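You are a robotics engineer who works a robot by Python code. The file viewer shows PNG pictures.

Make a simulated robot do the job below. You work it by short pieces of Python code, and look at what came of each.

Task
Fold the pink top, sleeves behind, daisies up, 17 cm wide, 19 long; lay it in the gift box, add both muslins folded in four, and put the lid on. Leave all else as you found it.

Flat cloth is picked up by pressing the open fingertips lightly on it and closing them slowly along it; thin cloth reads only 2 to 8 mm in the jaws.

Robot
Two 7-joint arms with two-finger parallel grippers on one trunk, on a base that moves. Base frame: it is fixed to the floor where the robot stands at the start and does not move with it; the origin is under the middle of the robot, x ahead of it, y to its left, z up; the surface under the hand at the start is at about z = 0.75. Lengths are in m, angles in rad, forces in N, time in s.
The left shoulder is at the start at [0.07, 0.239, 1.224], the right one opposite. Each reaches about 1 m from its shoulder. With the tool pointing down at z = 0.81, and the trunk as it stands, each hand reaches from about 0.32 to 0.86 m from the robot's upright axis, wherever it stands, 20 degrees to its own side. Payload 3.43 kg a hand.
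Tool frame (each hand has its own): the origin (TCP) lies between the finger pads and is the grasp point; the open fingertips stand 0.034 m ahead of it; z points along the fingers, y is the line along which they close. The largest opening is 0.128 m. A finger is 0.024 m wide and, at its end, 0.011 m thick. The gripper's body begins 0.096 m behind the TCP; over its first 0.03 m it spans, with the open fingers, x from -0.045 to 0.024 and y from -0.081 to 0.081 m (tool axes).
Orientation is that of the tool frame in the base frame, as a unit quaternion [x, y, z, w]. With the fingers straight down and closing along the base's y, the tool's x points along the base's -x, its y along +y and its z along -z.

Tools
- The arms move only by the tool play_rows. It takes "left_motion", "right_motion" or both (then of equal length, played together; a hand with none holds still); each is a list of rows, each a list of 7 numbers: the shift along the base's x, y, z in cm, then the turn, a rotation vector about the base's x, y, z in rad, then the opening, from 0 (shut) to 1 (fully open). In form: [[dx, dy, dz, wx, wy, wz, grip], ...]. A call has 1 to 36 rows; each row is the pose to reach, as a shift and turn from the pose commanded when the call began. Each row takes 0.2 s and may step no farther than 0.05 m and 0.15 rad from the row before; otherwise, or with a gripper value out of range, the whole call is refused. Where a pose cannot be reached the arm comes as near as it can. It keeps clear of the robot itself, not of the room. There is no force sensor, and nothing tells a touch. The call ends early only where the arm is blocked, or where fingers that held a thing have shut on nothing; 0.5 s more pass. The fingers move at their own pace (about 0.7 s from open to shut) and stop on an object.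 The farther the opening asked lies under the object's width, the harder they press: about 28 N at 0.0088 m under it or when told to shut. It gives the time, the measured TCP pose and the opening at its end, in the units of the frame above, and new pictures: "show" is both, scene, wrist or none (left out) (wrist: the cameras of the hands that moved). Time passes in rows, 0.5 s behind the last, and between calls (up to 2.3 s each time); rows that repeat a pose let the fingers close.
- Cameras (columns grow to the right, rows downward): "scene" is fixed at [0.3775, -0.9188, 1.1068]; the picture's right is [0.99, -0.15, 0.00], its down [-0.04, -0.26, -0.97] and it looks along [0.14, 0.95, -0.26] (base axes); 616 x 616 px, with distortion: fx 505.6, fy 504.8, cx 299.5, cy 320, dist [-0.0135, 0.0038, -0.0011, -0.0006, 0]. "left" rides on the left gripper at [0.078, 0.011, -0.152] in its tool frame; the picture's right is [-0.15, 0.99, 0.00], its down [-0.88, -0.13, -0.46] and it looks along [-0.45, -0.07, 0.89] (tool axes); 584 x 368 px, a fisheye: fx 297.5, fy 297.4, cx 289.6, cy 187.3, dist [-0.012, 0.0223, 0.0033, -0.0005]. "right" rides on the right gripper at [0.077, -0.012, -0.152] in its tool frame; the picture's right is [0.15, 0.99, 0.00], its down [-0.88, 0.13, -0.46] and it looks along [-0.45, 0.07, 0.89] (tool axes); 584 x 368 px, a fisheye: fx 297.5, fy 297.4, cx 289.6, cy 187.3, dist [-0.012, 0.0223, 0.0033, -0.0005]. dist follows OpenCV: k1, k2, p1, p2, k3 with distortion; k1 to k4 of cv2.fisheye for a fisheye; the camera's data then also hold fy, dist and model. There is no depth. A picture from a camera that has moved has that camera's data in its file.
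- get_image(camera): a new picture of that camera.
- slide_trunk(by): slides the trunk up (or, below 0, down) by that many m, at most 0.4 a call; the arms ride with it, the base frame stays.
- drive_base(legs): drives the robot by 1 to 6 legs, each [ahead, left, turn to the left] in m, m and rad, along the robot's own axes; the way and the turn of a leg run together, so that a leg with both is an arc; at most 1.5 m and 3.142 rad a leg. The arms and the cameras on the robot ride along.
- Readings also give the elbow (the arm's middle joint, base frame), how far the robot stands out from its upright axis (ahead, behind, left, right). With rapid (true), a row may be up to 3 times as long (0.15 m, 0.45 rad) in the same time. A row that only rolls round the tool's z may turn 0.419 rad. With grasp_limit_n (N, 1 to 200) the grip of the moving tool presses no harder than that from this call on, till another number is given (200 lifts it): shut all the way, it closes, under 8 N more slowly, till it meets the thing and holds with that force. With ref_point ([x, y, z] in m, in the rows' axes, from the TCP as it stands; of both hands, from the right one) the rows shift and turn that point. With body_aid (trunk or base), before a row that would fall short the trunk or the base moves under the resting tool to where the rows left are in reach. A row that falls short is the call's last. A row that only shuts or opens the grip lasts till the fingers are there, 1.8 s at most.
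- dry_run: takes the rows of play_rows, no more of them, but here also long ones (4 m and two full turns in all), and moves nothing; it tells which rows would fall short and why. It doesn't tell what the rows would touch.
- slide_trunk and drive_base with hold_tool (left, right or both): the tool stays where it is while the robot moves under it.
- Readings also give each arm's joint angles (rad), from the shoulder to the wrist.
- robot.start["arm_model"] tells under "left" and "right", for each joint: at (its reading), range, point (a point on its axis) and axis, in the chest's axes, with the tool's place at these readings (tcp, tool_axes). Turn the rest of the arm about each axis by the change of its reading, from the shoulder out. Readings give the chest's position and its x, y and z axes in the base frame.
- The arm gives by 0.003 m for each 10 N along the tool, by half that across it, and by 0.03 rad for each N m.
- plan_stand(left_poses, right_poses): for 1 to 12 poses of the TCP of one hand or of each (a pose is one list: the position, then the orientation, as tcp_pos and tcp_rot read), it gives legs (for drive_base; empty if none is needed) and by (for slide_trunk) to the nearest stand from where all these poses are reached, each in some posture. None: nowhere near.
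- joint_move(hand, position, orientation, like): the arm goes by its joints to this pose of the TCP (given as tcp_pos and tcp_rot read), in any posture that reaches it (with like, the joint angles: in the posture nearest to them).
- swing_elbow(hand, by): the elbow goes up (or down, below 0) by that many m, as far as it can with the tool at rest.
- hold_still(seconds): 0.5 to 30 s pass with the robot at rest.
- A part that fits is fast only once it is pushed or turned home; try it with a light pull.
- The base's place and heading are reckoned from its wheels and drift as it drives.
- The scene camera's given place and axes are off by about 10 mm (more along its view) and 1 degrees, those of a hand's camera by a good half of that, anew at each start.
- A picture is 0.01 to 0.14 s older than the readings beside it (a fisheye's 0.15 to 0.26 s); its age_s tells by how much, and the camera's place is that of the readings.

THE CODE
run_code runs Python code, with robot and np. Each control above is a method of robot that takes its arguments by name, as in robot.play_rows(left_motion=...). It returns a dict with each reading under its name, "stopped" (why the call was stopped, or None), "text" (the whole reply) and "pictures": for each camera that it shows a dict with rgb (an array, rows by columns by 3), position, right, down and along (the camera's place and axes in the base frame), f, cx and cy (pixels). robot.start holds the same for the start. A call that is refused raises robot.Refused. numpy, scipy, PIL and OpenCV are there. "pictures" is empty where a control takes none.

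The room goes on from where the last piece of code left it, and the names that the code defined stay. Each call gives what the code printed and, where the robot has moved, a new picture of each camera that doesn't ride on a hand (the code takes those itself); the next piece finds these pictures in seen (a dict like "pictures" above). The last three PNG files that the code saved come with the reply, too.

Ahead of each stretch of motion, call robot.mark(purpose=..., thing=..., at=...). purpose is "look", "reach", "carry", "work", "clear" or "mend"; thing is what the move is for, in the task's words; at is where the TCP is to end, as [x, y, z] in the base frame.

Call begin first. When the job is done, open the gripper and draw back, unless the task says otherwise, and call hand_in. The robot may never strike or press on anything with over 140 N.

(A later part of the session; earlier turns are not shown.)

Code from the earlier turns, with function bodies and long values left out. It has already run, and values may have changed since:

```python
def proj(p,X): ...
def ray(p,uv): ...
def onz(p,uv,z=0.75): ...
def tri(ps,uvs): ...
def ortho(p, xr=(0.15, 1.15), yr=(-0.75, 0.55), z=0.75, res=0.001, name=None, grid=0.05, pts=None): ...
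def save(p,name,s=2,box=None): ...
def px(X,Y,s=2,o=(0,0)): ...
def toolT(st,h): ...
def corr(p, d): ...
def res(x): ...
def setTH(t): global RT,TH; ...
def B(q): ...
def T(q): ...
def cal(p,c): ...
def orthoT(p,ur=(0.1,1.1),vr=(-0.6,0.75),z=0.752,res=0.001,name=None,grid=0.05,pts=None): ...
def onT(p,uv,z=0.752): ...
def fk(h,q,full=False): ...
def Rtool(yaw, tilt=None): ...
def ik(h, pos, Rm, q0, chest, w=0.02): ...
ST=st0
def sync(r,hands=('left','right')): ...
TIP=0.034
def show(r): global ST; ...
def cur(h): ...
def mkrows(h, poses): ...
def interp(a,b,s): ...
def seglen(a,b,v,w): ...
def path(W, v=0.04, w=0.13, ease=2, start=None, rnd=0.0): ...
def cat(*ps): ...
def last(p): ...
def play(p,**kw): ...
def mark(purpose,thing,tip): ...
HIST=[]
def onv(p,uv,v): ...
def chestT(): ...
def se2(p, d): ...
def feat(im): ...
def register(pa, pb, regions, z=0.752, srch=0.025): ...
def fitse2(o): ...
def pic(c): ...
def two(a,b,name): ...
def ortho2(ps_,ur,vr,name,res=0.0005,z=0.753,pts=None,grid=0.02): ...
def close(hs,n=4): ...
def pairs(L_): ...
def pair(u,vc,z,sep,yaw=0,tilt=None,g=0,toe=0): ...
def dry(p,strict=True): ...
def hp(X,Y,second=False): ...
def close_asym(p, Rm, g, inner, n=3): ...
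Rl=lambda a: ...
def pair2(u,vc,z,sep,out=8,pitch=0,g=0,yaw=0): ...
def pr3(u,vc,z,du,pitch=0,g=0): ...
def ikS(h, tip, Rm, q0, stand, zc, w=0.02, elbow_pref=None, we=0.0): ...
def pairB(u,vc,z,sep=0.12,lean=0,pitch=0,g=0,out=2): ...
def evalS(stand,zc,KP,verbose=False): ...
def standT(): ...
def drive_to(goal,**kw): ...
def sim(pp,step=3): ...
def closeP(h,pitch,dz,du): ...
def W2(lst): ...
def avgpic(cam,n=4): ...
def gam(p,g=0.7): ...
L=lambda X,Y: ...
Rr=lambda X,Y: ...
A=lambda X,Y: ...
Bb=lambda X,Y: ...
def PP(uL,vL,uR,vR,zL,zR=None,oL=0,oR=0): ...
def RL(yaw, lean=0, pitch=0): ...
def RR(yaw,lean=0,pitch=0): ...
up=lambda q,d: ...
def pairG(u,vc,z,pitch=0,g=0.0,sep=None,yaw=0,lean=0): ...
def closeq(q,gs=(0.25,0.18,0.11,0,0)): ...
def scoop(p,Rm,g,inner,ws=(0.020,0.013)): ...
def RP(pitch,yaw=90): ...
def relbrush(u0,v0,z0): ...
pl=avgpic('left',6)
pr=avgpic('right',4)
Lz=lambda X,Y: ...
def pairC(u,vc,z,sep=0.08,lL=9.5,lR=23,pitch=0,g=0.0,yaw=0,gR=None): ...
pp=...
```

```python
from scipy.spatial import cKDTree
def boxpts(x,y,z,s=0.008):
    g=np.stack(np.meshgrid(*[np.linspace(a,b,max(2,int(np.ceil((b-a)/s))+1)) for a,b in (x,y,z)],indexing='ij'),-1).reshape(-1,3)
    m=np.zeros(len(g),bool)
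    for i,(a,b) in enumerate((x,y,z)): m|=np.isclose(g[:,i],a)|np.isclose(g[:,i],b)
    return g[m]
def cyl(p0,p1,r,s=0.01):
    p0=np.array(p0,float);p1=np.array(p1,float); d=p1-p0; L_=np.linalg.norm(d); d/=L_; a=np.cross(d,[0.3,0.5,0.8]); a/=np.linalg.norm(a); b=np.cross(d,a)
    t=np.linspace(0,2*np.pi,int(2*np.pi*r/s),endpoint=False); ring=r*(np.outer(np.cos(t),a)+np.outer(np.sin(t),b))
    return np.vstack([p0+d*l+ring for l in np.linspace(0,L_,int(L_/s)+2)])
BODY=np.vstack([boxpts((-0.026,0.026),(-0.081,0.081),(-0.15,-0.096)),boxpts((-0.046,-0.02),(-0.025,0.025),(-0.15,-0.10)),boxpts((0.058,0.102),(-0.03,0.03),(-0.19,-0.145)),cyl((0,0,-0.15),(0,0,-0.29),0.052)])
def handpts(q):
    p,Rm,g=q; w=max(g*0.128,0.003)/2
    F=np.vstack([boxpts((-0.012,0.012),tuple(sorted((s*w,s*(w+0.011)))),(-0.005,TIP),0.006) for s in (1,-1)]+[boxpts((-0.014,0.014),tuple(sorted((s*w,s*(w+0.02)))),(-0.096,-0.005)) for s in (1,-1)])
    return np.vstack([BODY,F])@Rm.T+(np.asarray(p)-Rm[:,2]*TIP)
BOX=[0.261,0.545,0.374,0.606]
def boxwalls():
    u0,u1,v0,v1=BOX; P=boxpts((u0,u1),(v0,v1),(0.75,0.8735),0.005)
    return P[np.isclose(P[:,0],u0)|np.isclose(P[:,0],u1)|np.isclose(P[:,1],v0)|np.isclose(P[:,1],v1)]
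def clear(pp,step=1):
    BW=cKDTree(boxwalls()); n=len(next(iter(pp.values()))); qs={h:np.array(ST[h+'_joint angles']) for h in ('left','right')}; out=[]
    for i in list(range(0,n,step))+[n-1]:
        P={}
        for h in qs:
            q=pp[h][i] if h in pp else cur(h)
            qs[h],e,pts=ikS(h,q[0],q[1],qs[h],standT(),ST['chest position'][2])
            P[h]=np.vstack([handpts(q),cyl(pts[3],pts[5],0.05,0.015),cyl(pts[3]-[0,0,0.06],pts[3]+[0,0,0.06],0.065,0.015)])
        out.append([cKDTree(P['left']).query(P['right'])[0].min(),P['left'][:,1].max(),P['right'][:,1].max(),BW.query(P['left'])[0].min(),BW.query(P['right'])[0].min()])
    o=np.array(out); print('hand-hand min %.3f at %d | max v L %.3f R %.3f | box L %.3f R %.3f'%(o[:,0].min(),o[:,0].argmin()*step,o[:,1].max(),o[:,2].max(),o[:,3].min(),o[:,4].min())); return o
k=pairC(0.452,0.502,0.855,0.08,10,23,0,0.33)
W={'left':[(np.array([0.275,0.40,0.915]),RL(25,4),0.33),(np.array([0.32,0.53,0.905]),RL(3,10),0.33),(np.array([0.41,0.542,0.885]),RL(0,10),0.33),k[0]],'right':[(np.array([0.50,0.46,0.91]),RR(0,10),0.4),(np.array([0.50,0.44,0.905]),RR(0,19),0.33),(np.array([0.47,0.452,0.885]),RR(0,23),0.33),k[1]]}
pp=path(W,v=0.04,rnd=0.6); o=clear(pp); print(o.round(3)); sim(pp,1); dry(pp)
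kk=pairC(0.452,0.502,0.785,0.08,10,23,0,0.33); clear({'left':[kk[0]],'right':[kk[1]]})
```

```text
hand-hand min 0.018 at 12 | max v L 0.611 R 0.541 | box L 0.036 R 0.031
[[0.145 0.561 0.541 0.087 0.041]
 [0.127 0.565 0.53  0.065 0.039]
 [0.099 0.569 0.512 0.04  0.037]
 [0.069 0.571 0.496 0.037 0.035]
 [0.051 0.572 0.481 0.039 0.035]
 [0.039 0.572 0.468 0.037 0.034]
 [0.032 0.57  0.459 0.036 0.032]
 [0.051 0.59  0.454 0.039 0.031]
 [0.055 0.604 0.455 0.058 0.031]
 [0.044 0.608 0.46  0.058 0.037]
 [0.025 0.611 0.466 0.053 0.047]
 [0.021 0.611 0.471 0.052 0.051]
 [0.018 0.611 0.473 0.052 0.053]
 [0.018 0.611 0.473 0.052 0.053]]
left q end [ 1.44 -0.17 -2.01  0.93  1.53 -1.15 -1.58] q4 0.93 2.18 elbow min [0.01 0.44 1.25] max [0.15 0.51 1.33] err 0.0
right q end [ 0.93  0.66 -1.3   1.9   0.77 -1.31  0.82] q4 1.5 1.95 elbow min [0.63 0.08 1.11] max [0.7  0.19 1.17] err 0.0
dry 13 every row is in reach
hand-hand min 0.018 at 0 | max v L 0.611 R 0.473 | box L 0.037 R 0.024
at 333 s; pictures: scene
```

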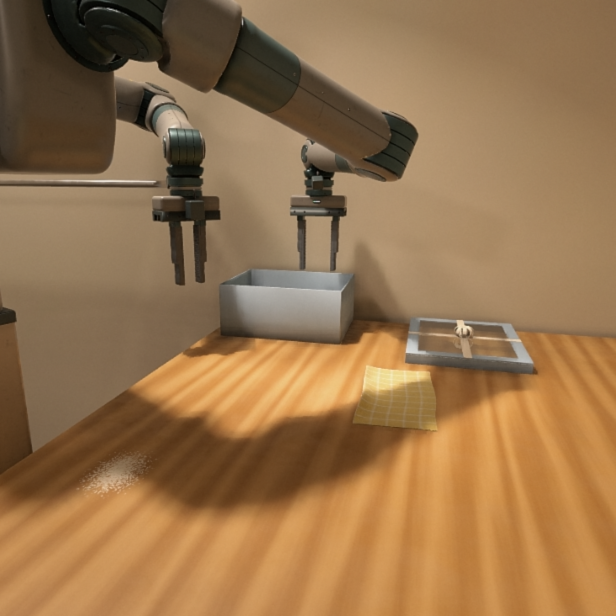

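```python
LL,LR=11,24
k=pairC(0.452,0.502,0.85,0.08,LL,LR,0,0.33)
W={'left':[(np.array([0.275,0.40,0.915]),RL(25,4),0.33),(np.array([0.32,0.528,0.905]),RL(3,LL),0.33),(np.array([0.41,0.542,0.885]),RL(0,LL),0.33),k[0]],'right':[(np.array([0.50,0.46,0.91]),RR(0,10),0.4),(np.array([0.50,0.44,0.905]),RR(0,20),0.33),(np.array([0.47,0.452,0.885]),RR(0,LR),0.33),k[1]]}
pp=path(W,v=0.035,rnd=0.6); o=clear(pp,2); dry(pp)
mark('mend','green muslin',(0.45,0.502,0.79)); r=play(pp)
pl2=avgpic('left',4); pr2=avgpic('right',4); two(gam(pl2),gam(pr2),'z1.png')
ortho2([gam(pl2),gam(pr2)],(0.30,0.52),(0.40,0.62),'z2.png',0.0003,0.80)
```

```text
hand-hand min 0.018 at 14 | max v L 0.608 R 0.542 | box L 0.037 R 0.031
dry 15 every row is in reach
t 336.3 stopped None
  left tip [0.4517 0.5418 0.8497] err mm [-0.3 -0.2 -0.3] rot [-0.1  0.2 -0. ] w 0.0407 q [ 1.45 -0.16 -2.02  0.98  1.5  -1.14 -1.53] elb [0.14 0.44 1.25]
  right tip [0.4519 0.4611 0.8505] err mm [-0.1 -0.9  0.5] rot [-0.1  0.1 -0.3] w 0.0422 q [ 0.92  0.66 -1.31  1.92  0.74 -1.3   0.85] elb [0.67 0.09 1.11]
   left joints allow a turn about the tool's z of [1.396, -4.538]
   right joints allow a turn about the tool's z of [2.793, -2.443]
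at 336 s; pictures: scene, z1.png, z2.png
```

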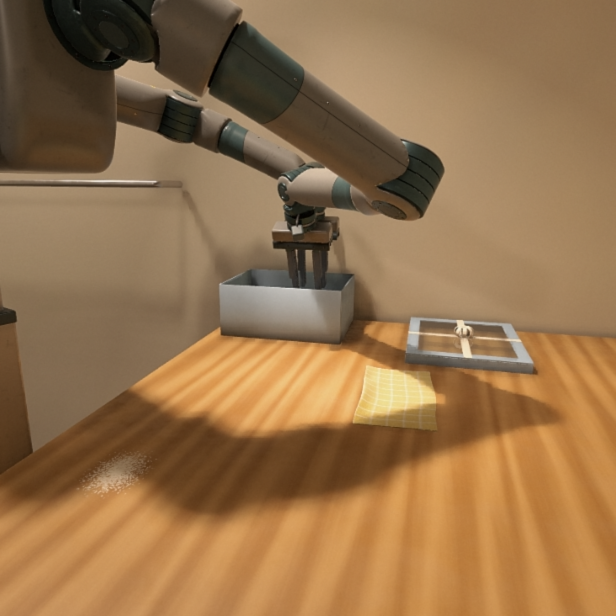

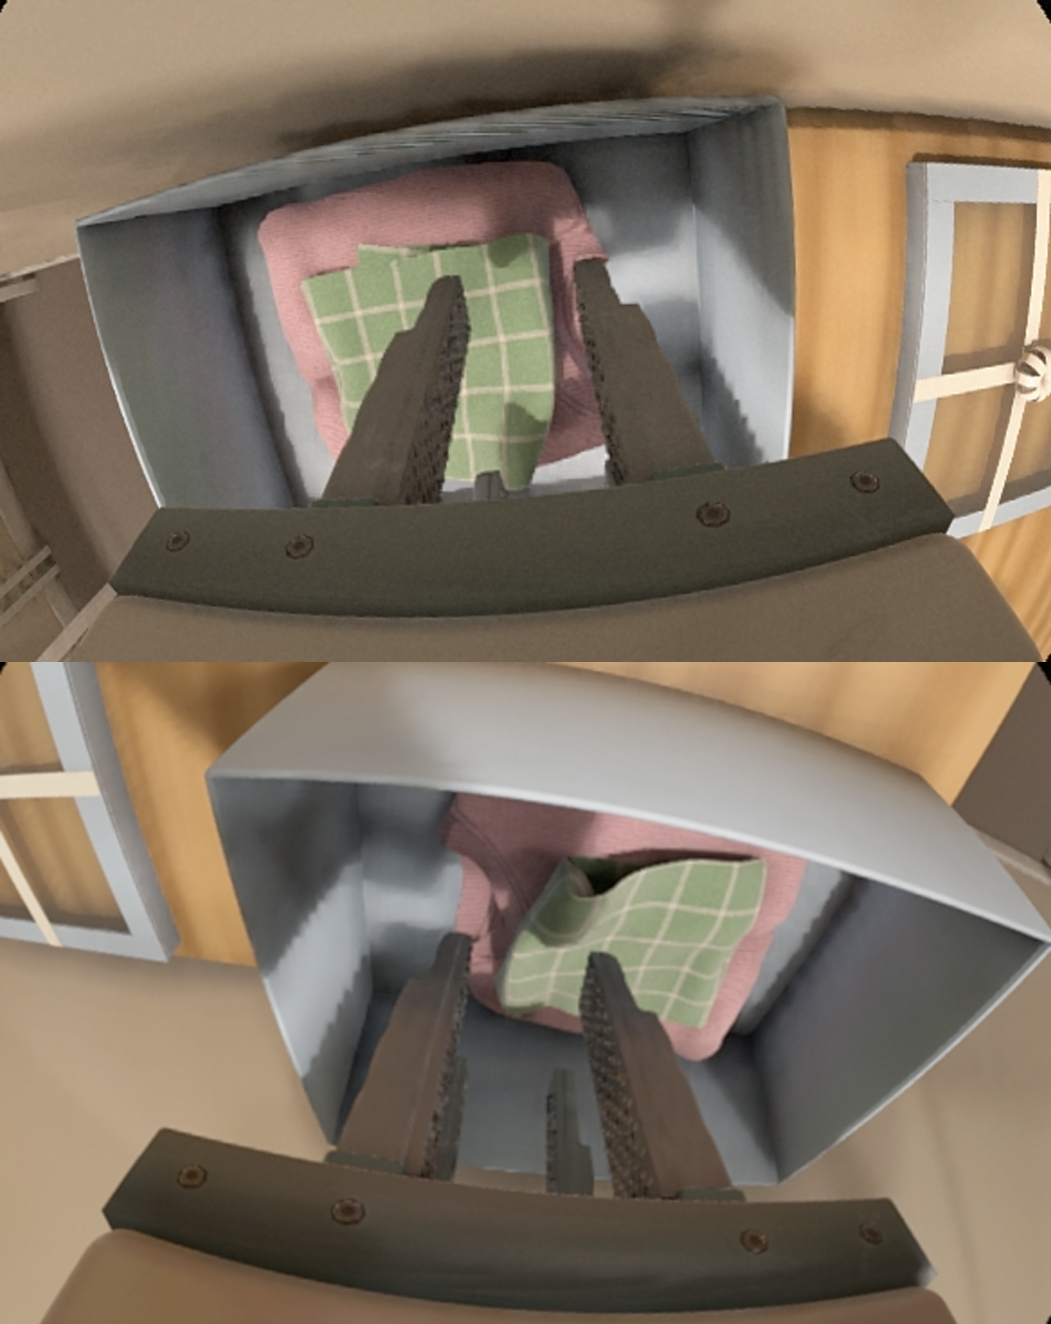

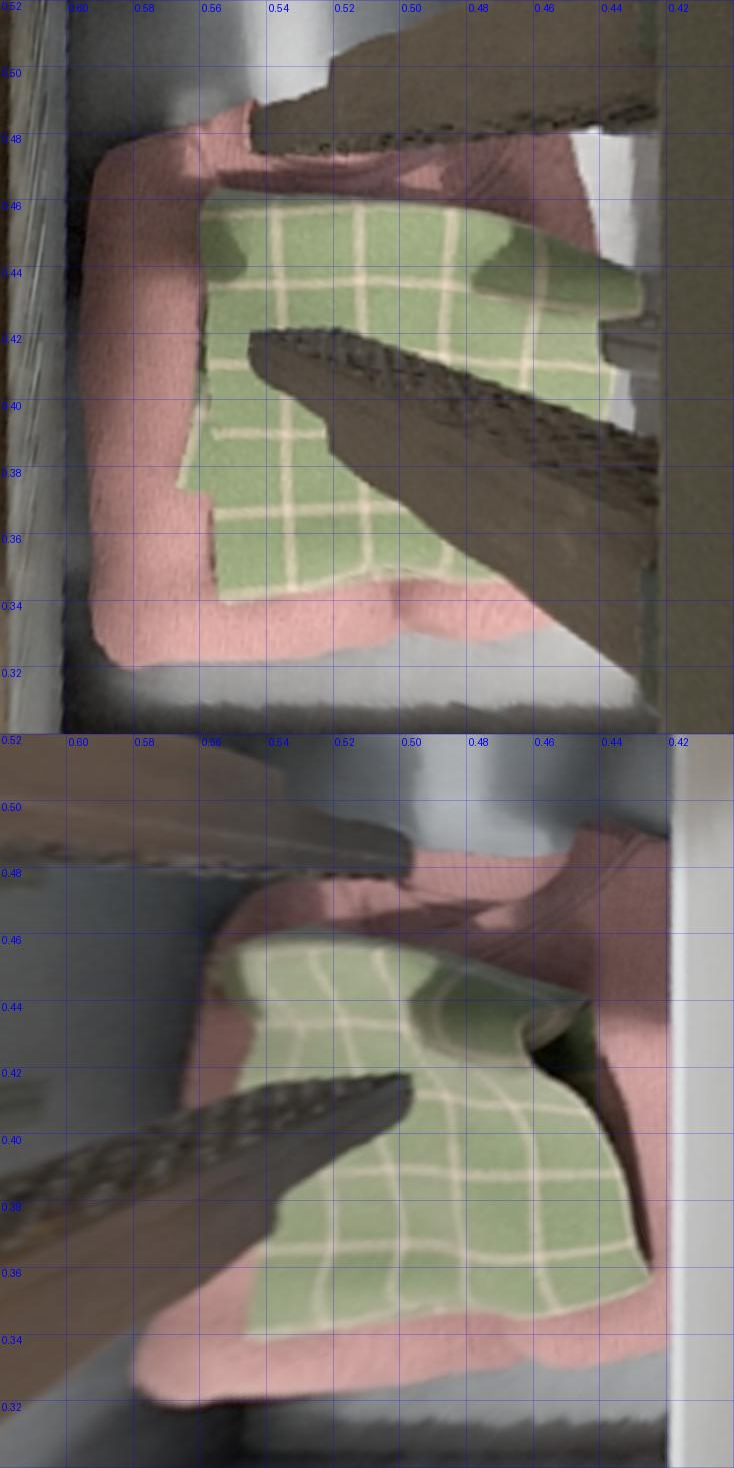

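```python
Rz_=lambda X,Y:px(X,Y,6,(260,55))
A4=[(487,247),(495,293),(502,342),(505,390),(501,440),(503,487)]; B4=[(352,790),(372,705),(386,597),(422,470),(485,358),(538,208)]
A5=[(533,238),(543,285),(552,338),(553,386),(545,435),(528,485)]; B5=[(232,800),(243,715),(250,603),(280,468),(348,328),(450,192)]
for n,A_,B_ in (('4',A4,B4),('5',A5,B5)):
    for a_,b_ in zip(A_,B_):
        X,e=tri([pl2,pr],[hp(*a_,False),Rz_(*b_)]); print(n,T(X).round(4),e)
for n,a_,b_ in [('3 L1',(445,297),(522,710)),('collarL',(607,258),(40,612))]:
    X,e=tri([pl2,pr],[hp(*a_,False),Rz_(*b_)]); print(n,T(X).round(4),e)
save(gam(pr2,0.7),'z1.png',7,(230,50,430,220))
save(gam(pl2,0.7),'z2.png',6,(180,80,370,290))
```

```text
4 [0.4335 0.5555 0.7937] [0.0013, 0.0013]
4 [0.4349 0.5345 0.8025] [0.0015, 0.0015]
4 [0.4364 0.5124 0.8083] [0.0005, 0.0005]
4 [0.4348 0.4894 0.8104] [0.0003, 0.0003]
4 [0.4303 0.4677 0.8194] [0.0003, 0.0003]
4 [0.4276 0.4432 0.8223] [0.0004, 0.0004]
5 [0.4557 0.5575 0.8003] [0.0014, 0.0014]
5 [0.4575 0.5367 0.8094] [0.0016, 0.0016]
5 [0.4594 0.5139 0.8165] [0.0008, 0.0008]
5 [0.4578 0.491  0.8162] [0.0002, 0.0002]
5 [0.4513 0.467  0.8175] [0.0001, 0.0001]
5 [0.4404 0.4432 0.8224] [0.0001, 0.0001]
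3 L1 [0.4083 0.5343 0.7957] [0.0029, 0.0029]
collarL [0.4932 0.5395 0.7678] [0.0002, 0.0002]
at 336 s; pictures: z1.png, z2.png
```

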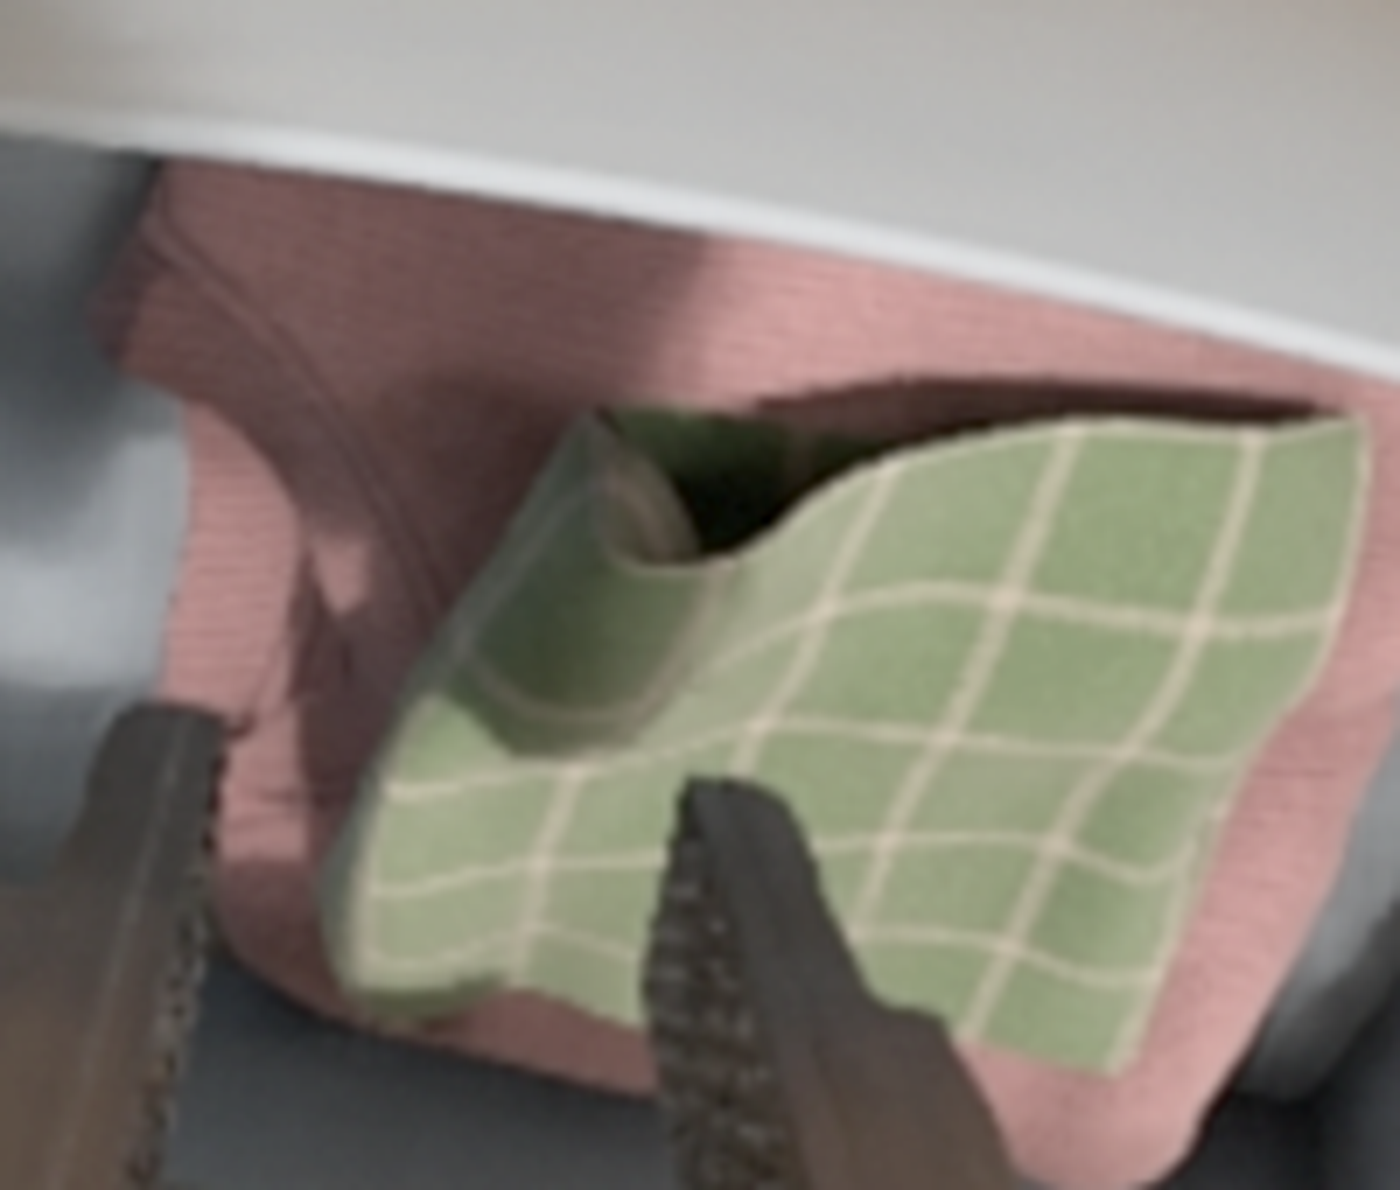

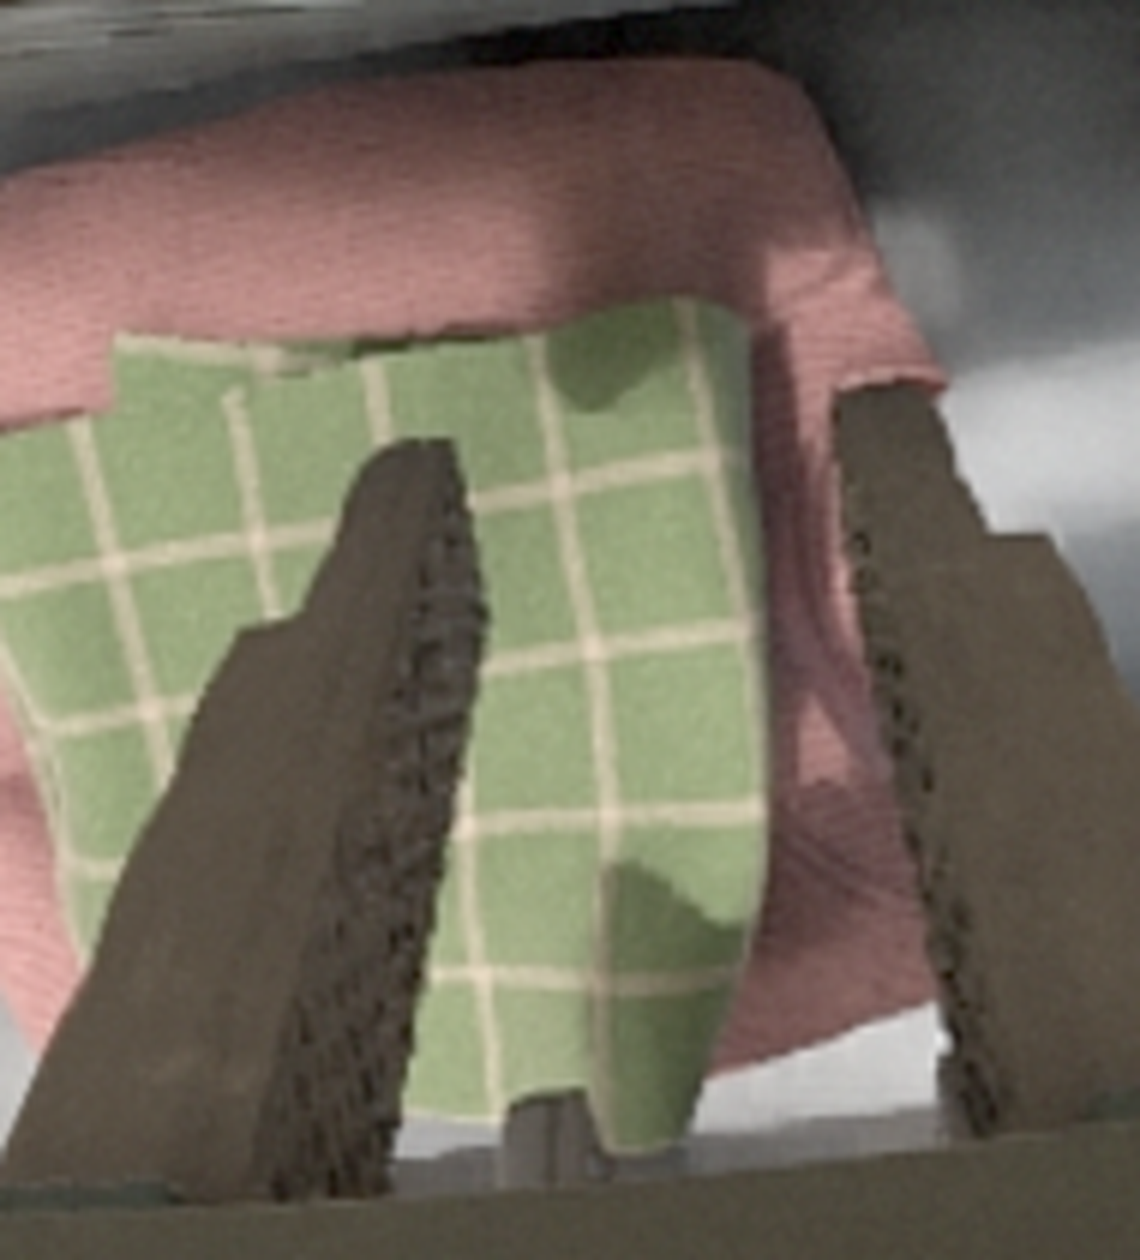

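```python
gL=(np.array([0.450,0.539,0.793]),RL(0,LL),0.33); gR=(np.array([0.443,0.462,0.798]),RR(0,LR),0.33)
pa=path({'left':[gL],'right':[gR]},v=0.018); clear(pa,2); dry(pa); r=play(pa)
pl=avgpic('left',2); pr=avgpic('right',2); two(gam(pl),gam(pr),'z1.png')
```

```text
hand-hand min 0.013 at 6 | max v L 0.608 R 0.473 | box L 0.044 R 0.035
dry 6 every row is in reach
t 338.8 stopped None
  left tip [0.4493 0.5396 0.7929] err mm [-0.7  0.6 -0.1] rot [-0.1  0.  -0.1] w 0.0407 q [ 1.35 -0.2  -2.07  0.87  1.48 -1.08 -1.56] elb [0.15 0.42 1.21]
  right tip [0.4433 0.4611 0.7983] err mm [ 0.3 -0.9  0.3] rot [-0.1  0.1 -0.3] w 0.0422 q [ 0.86  0.63 -1.35  1.84  0.66 -1.22  0.85] elb [0.66 0.09 1.09]
   left joints allow a turn about the tool's z of [1.396, -4.538]
   right joints allow a turn about the tool's z of [2.793, -2.443]
at 339 s; pictures: scene, z1.png
```

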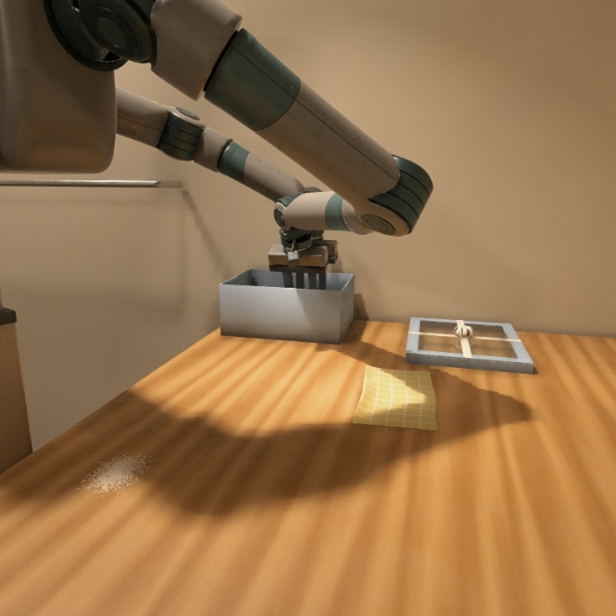

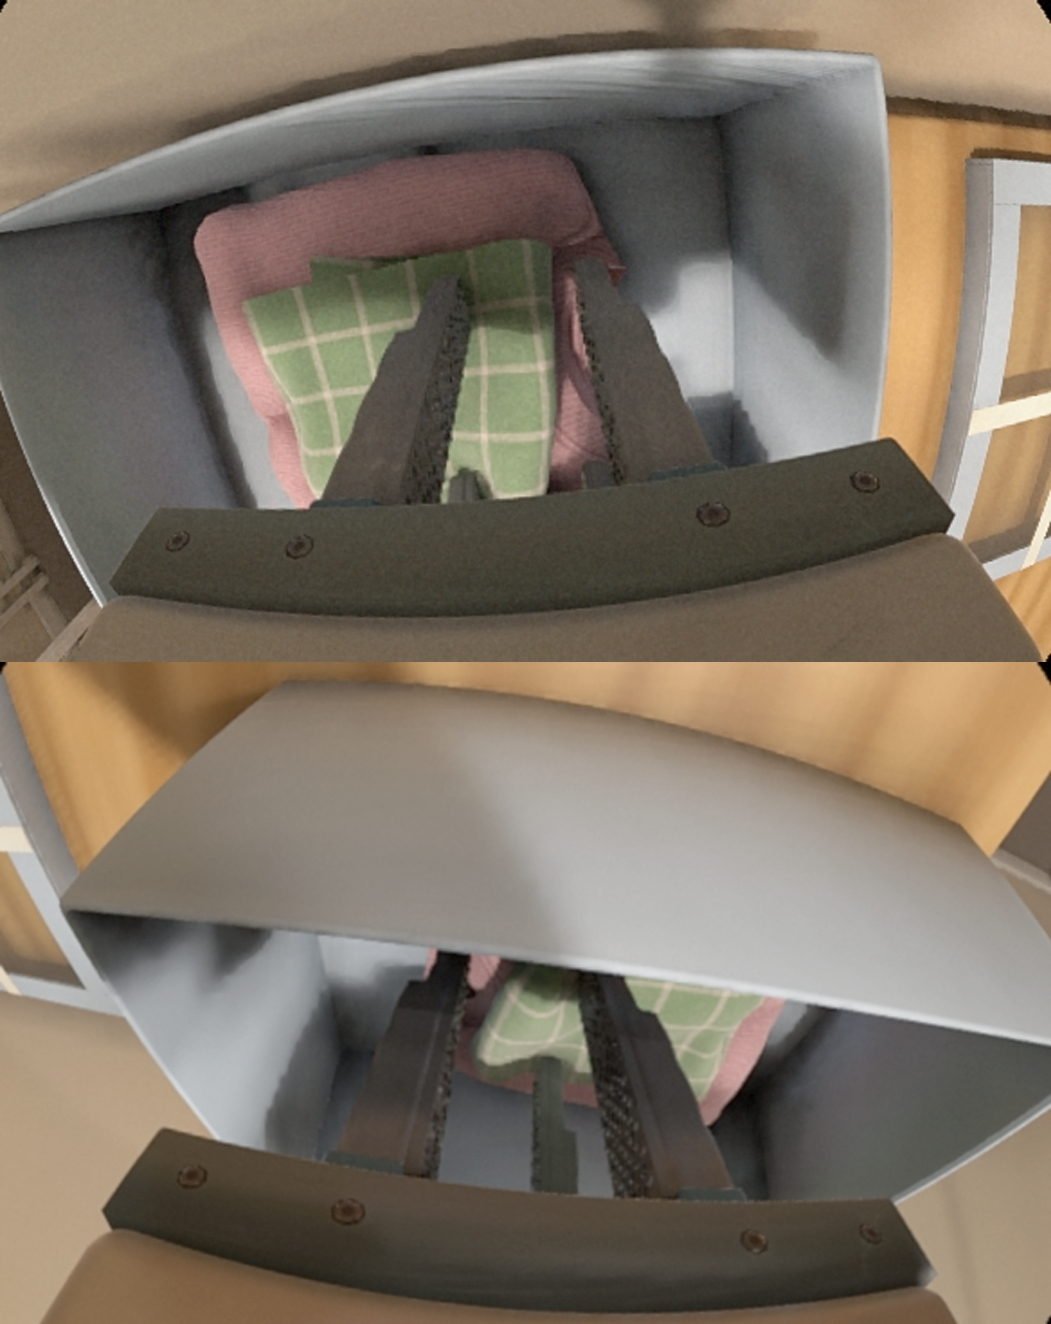

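```python
def scoop2(q,inner,frac=0.7,dz=0.0,ws=(0.034,0.026,0.018,0.012)):
    p,Rm,g=q; w=g*0.128; out=[]
    for i,wi in enumerate(ws): out.append((p+np.asarray(inner)*frac*(w-wi)/2+[0,0,dz],Rm,wi/0.128))
    e=p+np.asarray(inner)*frac*(w-0.004)/2+[0,0,dz]
    return out+[(e,Rm,0.0),(e,Rm,0.0)]
pc={'left':scoop2(gL,(-1,0,0),0.7,-0.003),'right':scoop2(gR,(-1,0,0),0.6,-0.003)}
eL,eR=pc['left'][-1],pc['right'][-1]
pu=path({'left':[(np.array([0.425,0.539,0.828]),eL[1],0.0)],'right':[(np.array([0.425,0.461,0.829]),eR[1],0.0)]},v=0.018,ease=1,start={'left':eL,'right':eR})
r=play(cat(pc,pu))
pl=avgpic('left',2); pr=avgpic('right',2); two(gam(pl),gam(pr),'z1.png')
```

```text
t 341.5 stopped None
  left tip [0.4239 0.5397 0.8279] err mm [-0.9  0.8 -0.1] rot [-0.1  0.3 -0. ] w 0.0092 q [ 1.45 -0.11 -2.07  1.08  1.48 -1.1  -1.47] elb [0.12 0.45 1.25]
  right tip [0.425  0.4602 0.8295] err mm [ 0.1 -0.7  0.5] rot [-0.2  0.2 -0.2] w 0.0034 q [ 0.89  0.62 -1.33  1.91  0.68 -1.31  0.88] elb [0.66 0.1  1.09]
   left joints allow a turn about the tool's z of [1.396, -4.538]
   right joints allow a turn about the tool's z of [2.793, -2.443]
at 342 s; pictures: scene, z1.png
```

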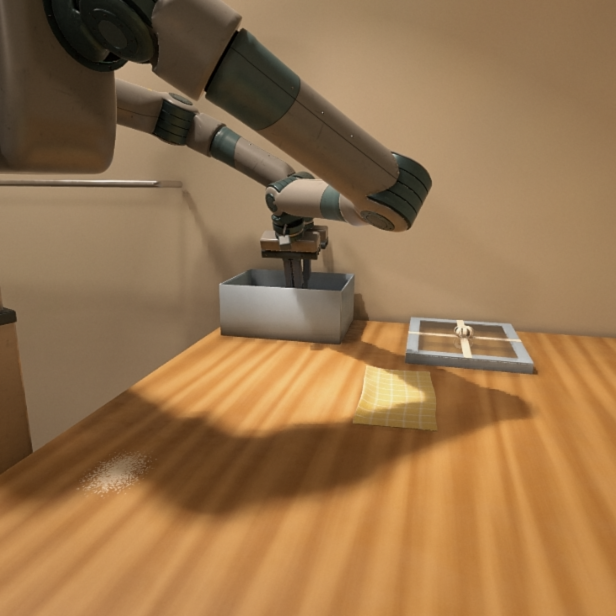

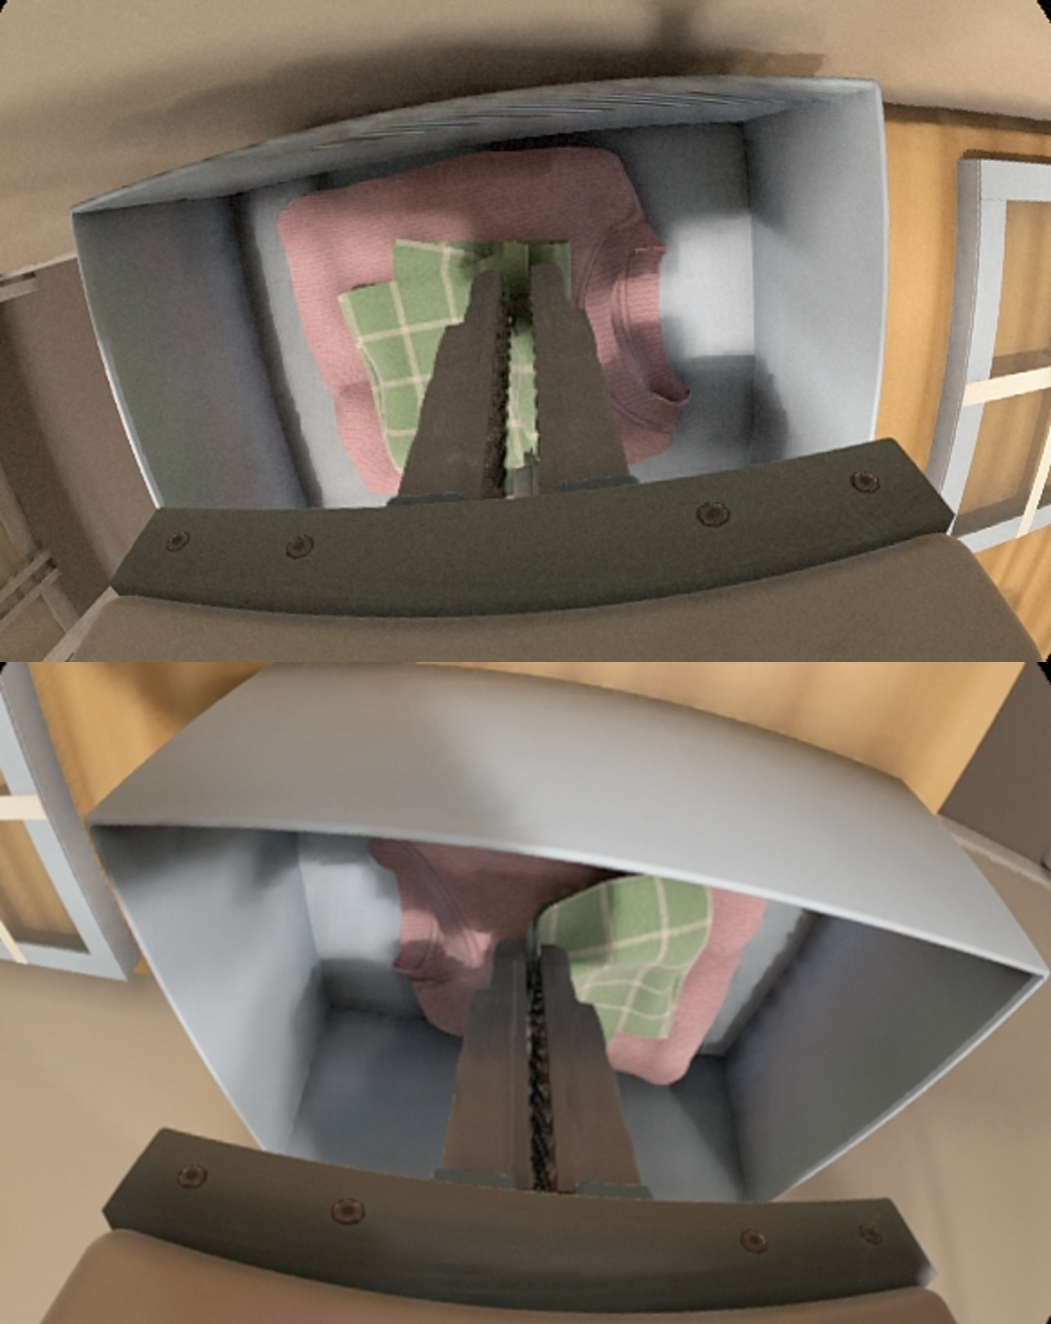

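```python
SEPC=0.079
def PC(u,z,pitch=0,g=0.0,vc=0.5): return pairC(u,vc,z,SEPC,LL,LR,pitch,g)
pp=path(W2([PC(0.395,0.875),PC(0.35,0.915)]),v=0.025,rnd=0.6); clear(pp,2); sim(pp,2); dry(pp); r=play(pp)
pl=avgpic('left',3); pr=avgpic('right',3); two(gam(pl),gam(pr),'z1.png')
save(gam(avgpic('scene',3)),'z2.png',10,(235,225,315,305))
```

```text
hand-hand min 0.016 at 0 | max v L 0.605 R 0.472 | box L 0.055 R 0.050
left q end [ 1.62  0.09 -2.06  1.46  1.48 -1.14 -1.35] q4 1.07 1.46 elbow min [0.05 0.45 1.25] max [0.12 0.49 1.33] err 0.0
right q end [ 0.99  0.49 -1.31  2.03  0.74 -1.55  1.02] q4 1.9 2.03 elbow min [0.62 0.11 1.09] max [0.65 0.16 1.11] err 0.0
dry 7 every row is in reach
t 343.7 stopped None
  left tip [0.3489 0.5396 0.9155] err mm [-0.9  0.2  0.5] rot [-0.1  0.3 -0. ] w 0.0092 q [ 1.64  0.1  -2.05  1.48  1.48 -1.14 -1.33] elb [0.04 0.5  1.33]
  right tip [0.35   0.4596 0.9154] err mm [ 0.1 -0.8  0.4] rot [-0.2  0.2 -0.2] w 0.0034 q [ 1.    0.49 -1.31  2.06  0.74 -1.56  1.04] elb [0.63 0.16 1.11]
   left joints allow a turn about the tool's z of [1.571, -4.363]
   right joints allow a turn about the tool's z of [2.793, -2.443]
at 344 s; pictures: scene, z1.png, z2.png
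```

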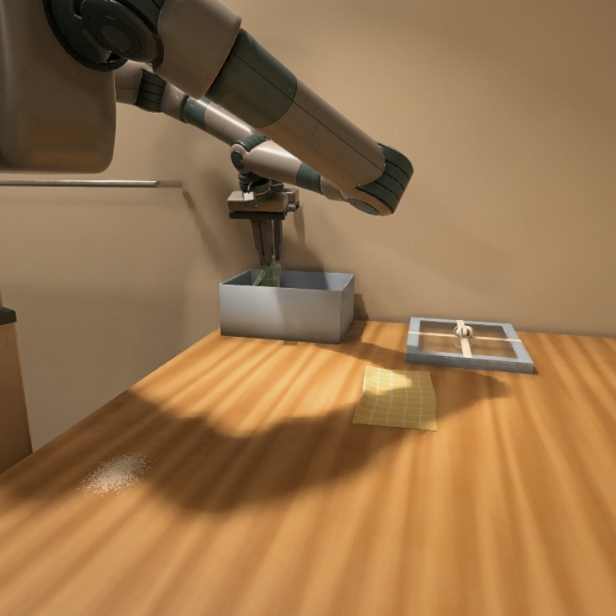

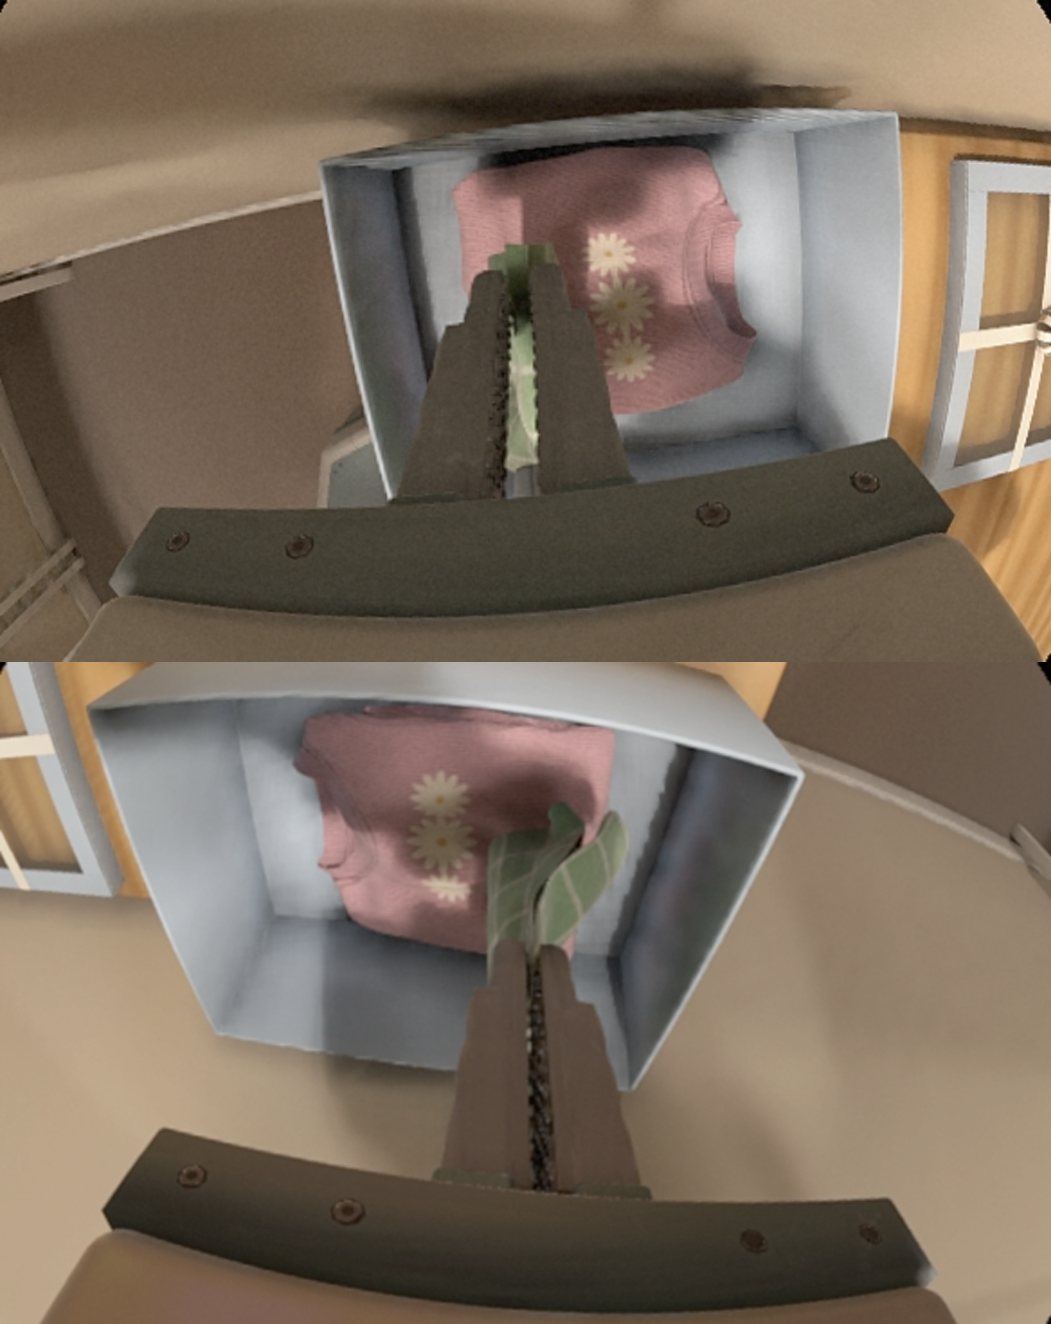

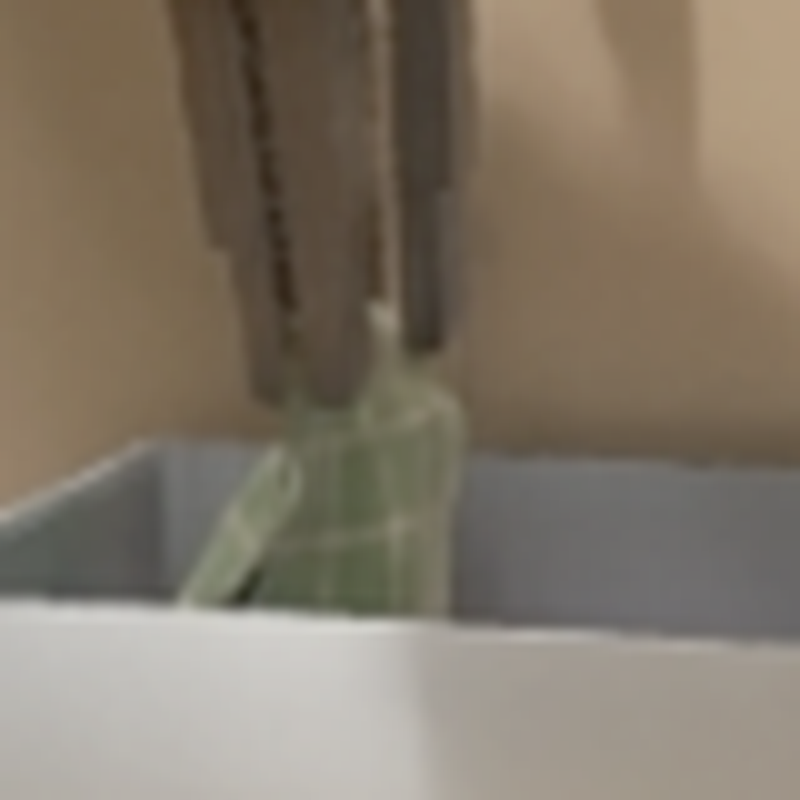

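```python
save(gam(pr,0.7),'z1.png',9,(250,65,370,195))
save(gam(pl,0.7),'z2.png',7,(240,120,340,280))
```

```text
at 344 s; pictures: z1.png, z2.png
```

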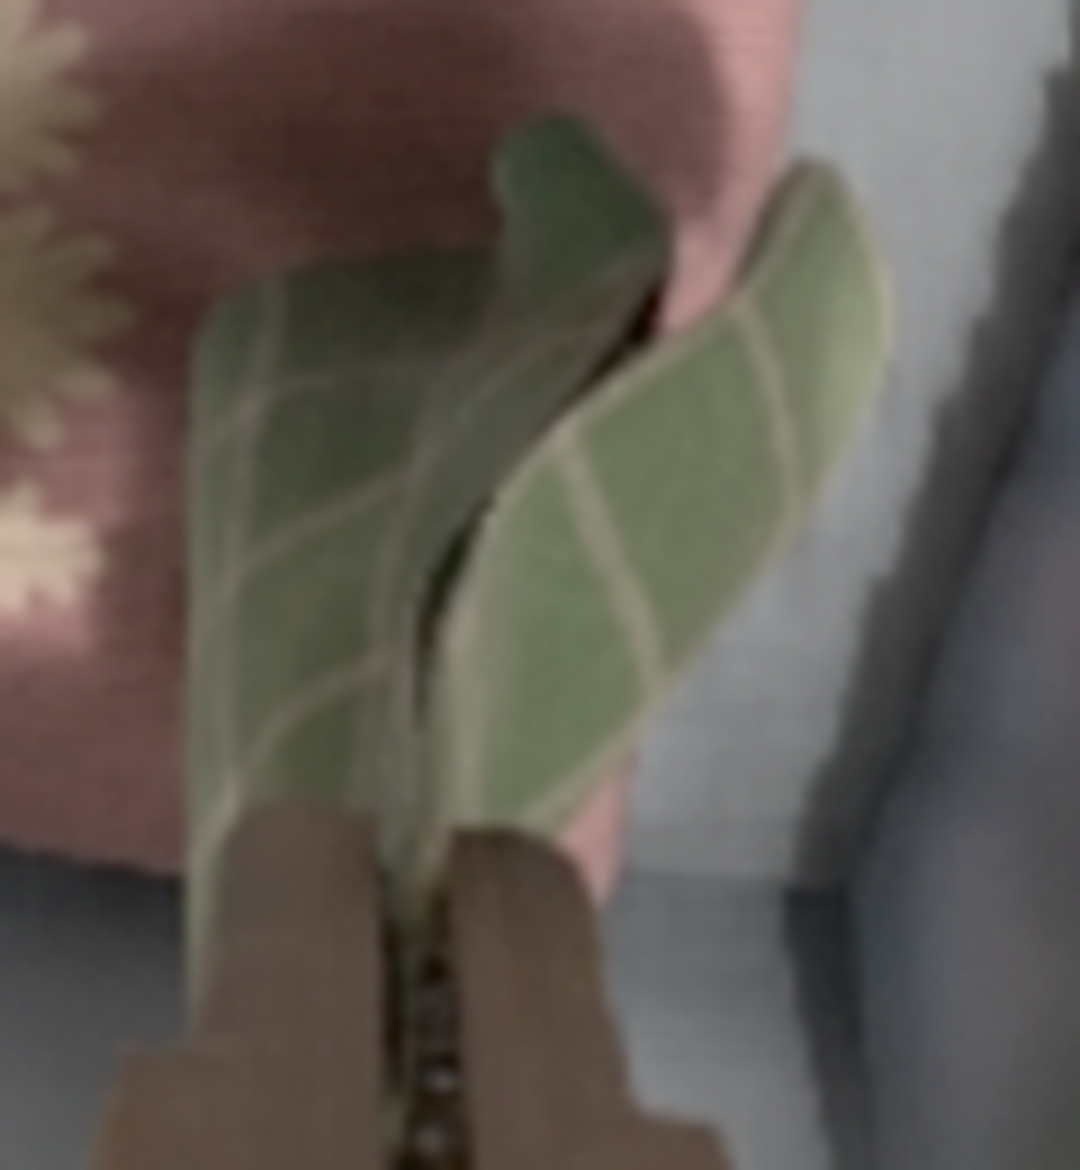

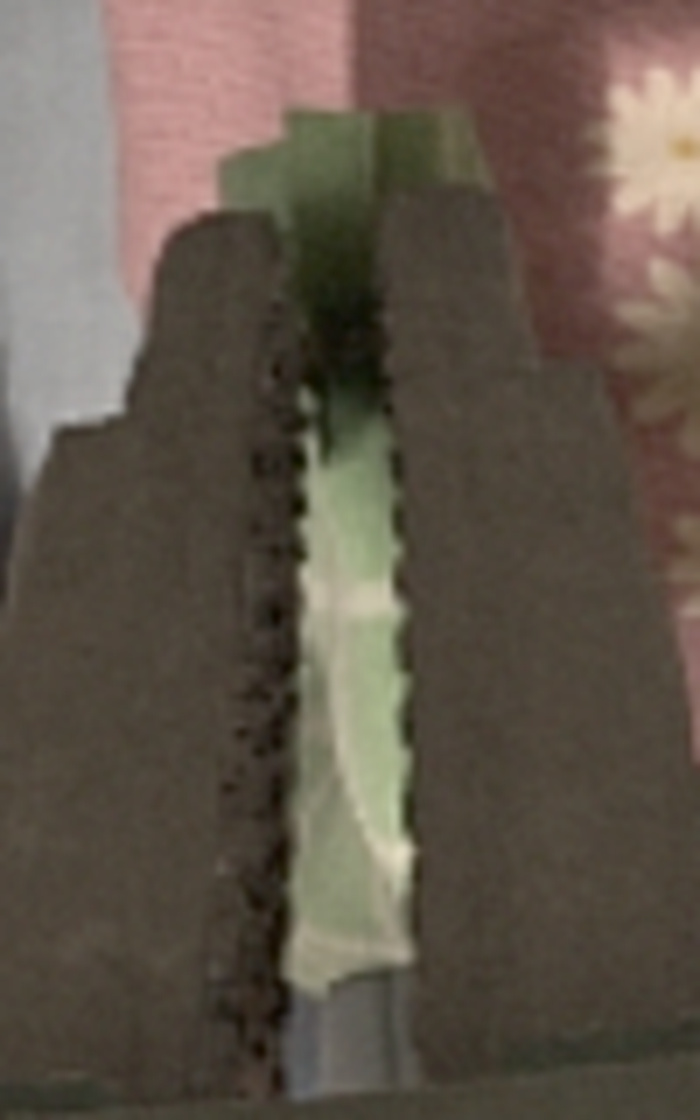

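```python
SEPC=0.084
p1=path(W2([PC(0.44,0.915,-3),PC(0.50,0.895,-6)]),v=0.03,rnd=0.6)
p2=path(W2([PC(0.502,0.872,-6),PC(0.49,0.85,-8),PC(0.45,0.825,-11),PC(0.40,0.81,-13),PC(0.355,0.804,-13)]),v=0.02,rnd=0.7,start={h:p1[h][-1] for h in p1})
pp=cat(p1,p2); clear(pp,2); sim(pp,2); dry(pp)
r=play(p1)
pl=avgpic('left',2); pr=avgpic('right',2); two(gam(pl),gam(pr),'z1.png')
```

```text
hand-hand min 0.017 at 0 | max v L 0.608 R 0.471 | box L 0.033 R 0.019
left q end [ 1.43  0.17 -2.1   1.45  1.19 -0.83 -1.22] q4 0.88 1.45 elbow min [0.01 0.43 1.24] max [0.16 0.5  1.33] err 0.0
right q end [ 0.87  0.38 -1.46  1.86  0.43 -1.56  1.  ] q4 1.86 2.03 elbow min [0.58 0.09 1.06] max [0.69 0.16 1.14] err 0.0
dry 20 every row is in reach
t 346.4 stopped None
  left tip [0.4992 0.5416 0.8949] err mm [-0.6 -0.2 -0.1] rot [-0.3  0.3 -0.2] w 0.0092 q [ 1.49 -0.19 -1.97  0.95  1.53 -1.11 -1.55] elb [0.15 0.43 1.27]
  right tip [0.501  0.458  0.8957] err mm [ 1.  -0.1  0.7] rot [0.2 0.  0. ] w 0.0034 q [ 1.    0.73 -1.3   1.98  0.76 -1.4   0.8 ] elb [0.69 0.09 1.14]
   left joints allow a turn about the tool's z of [1.396, -4.538]
   right joints allow a turn about the tool's z of [2.793, -2.618]
at 347 s; pictures: scene, z1.png
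```

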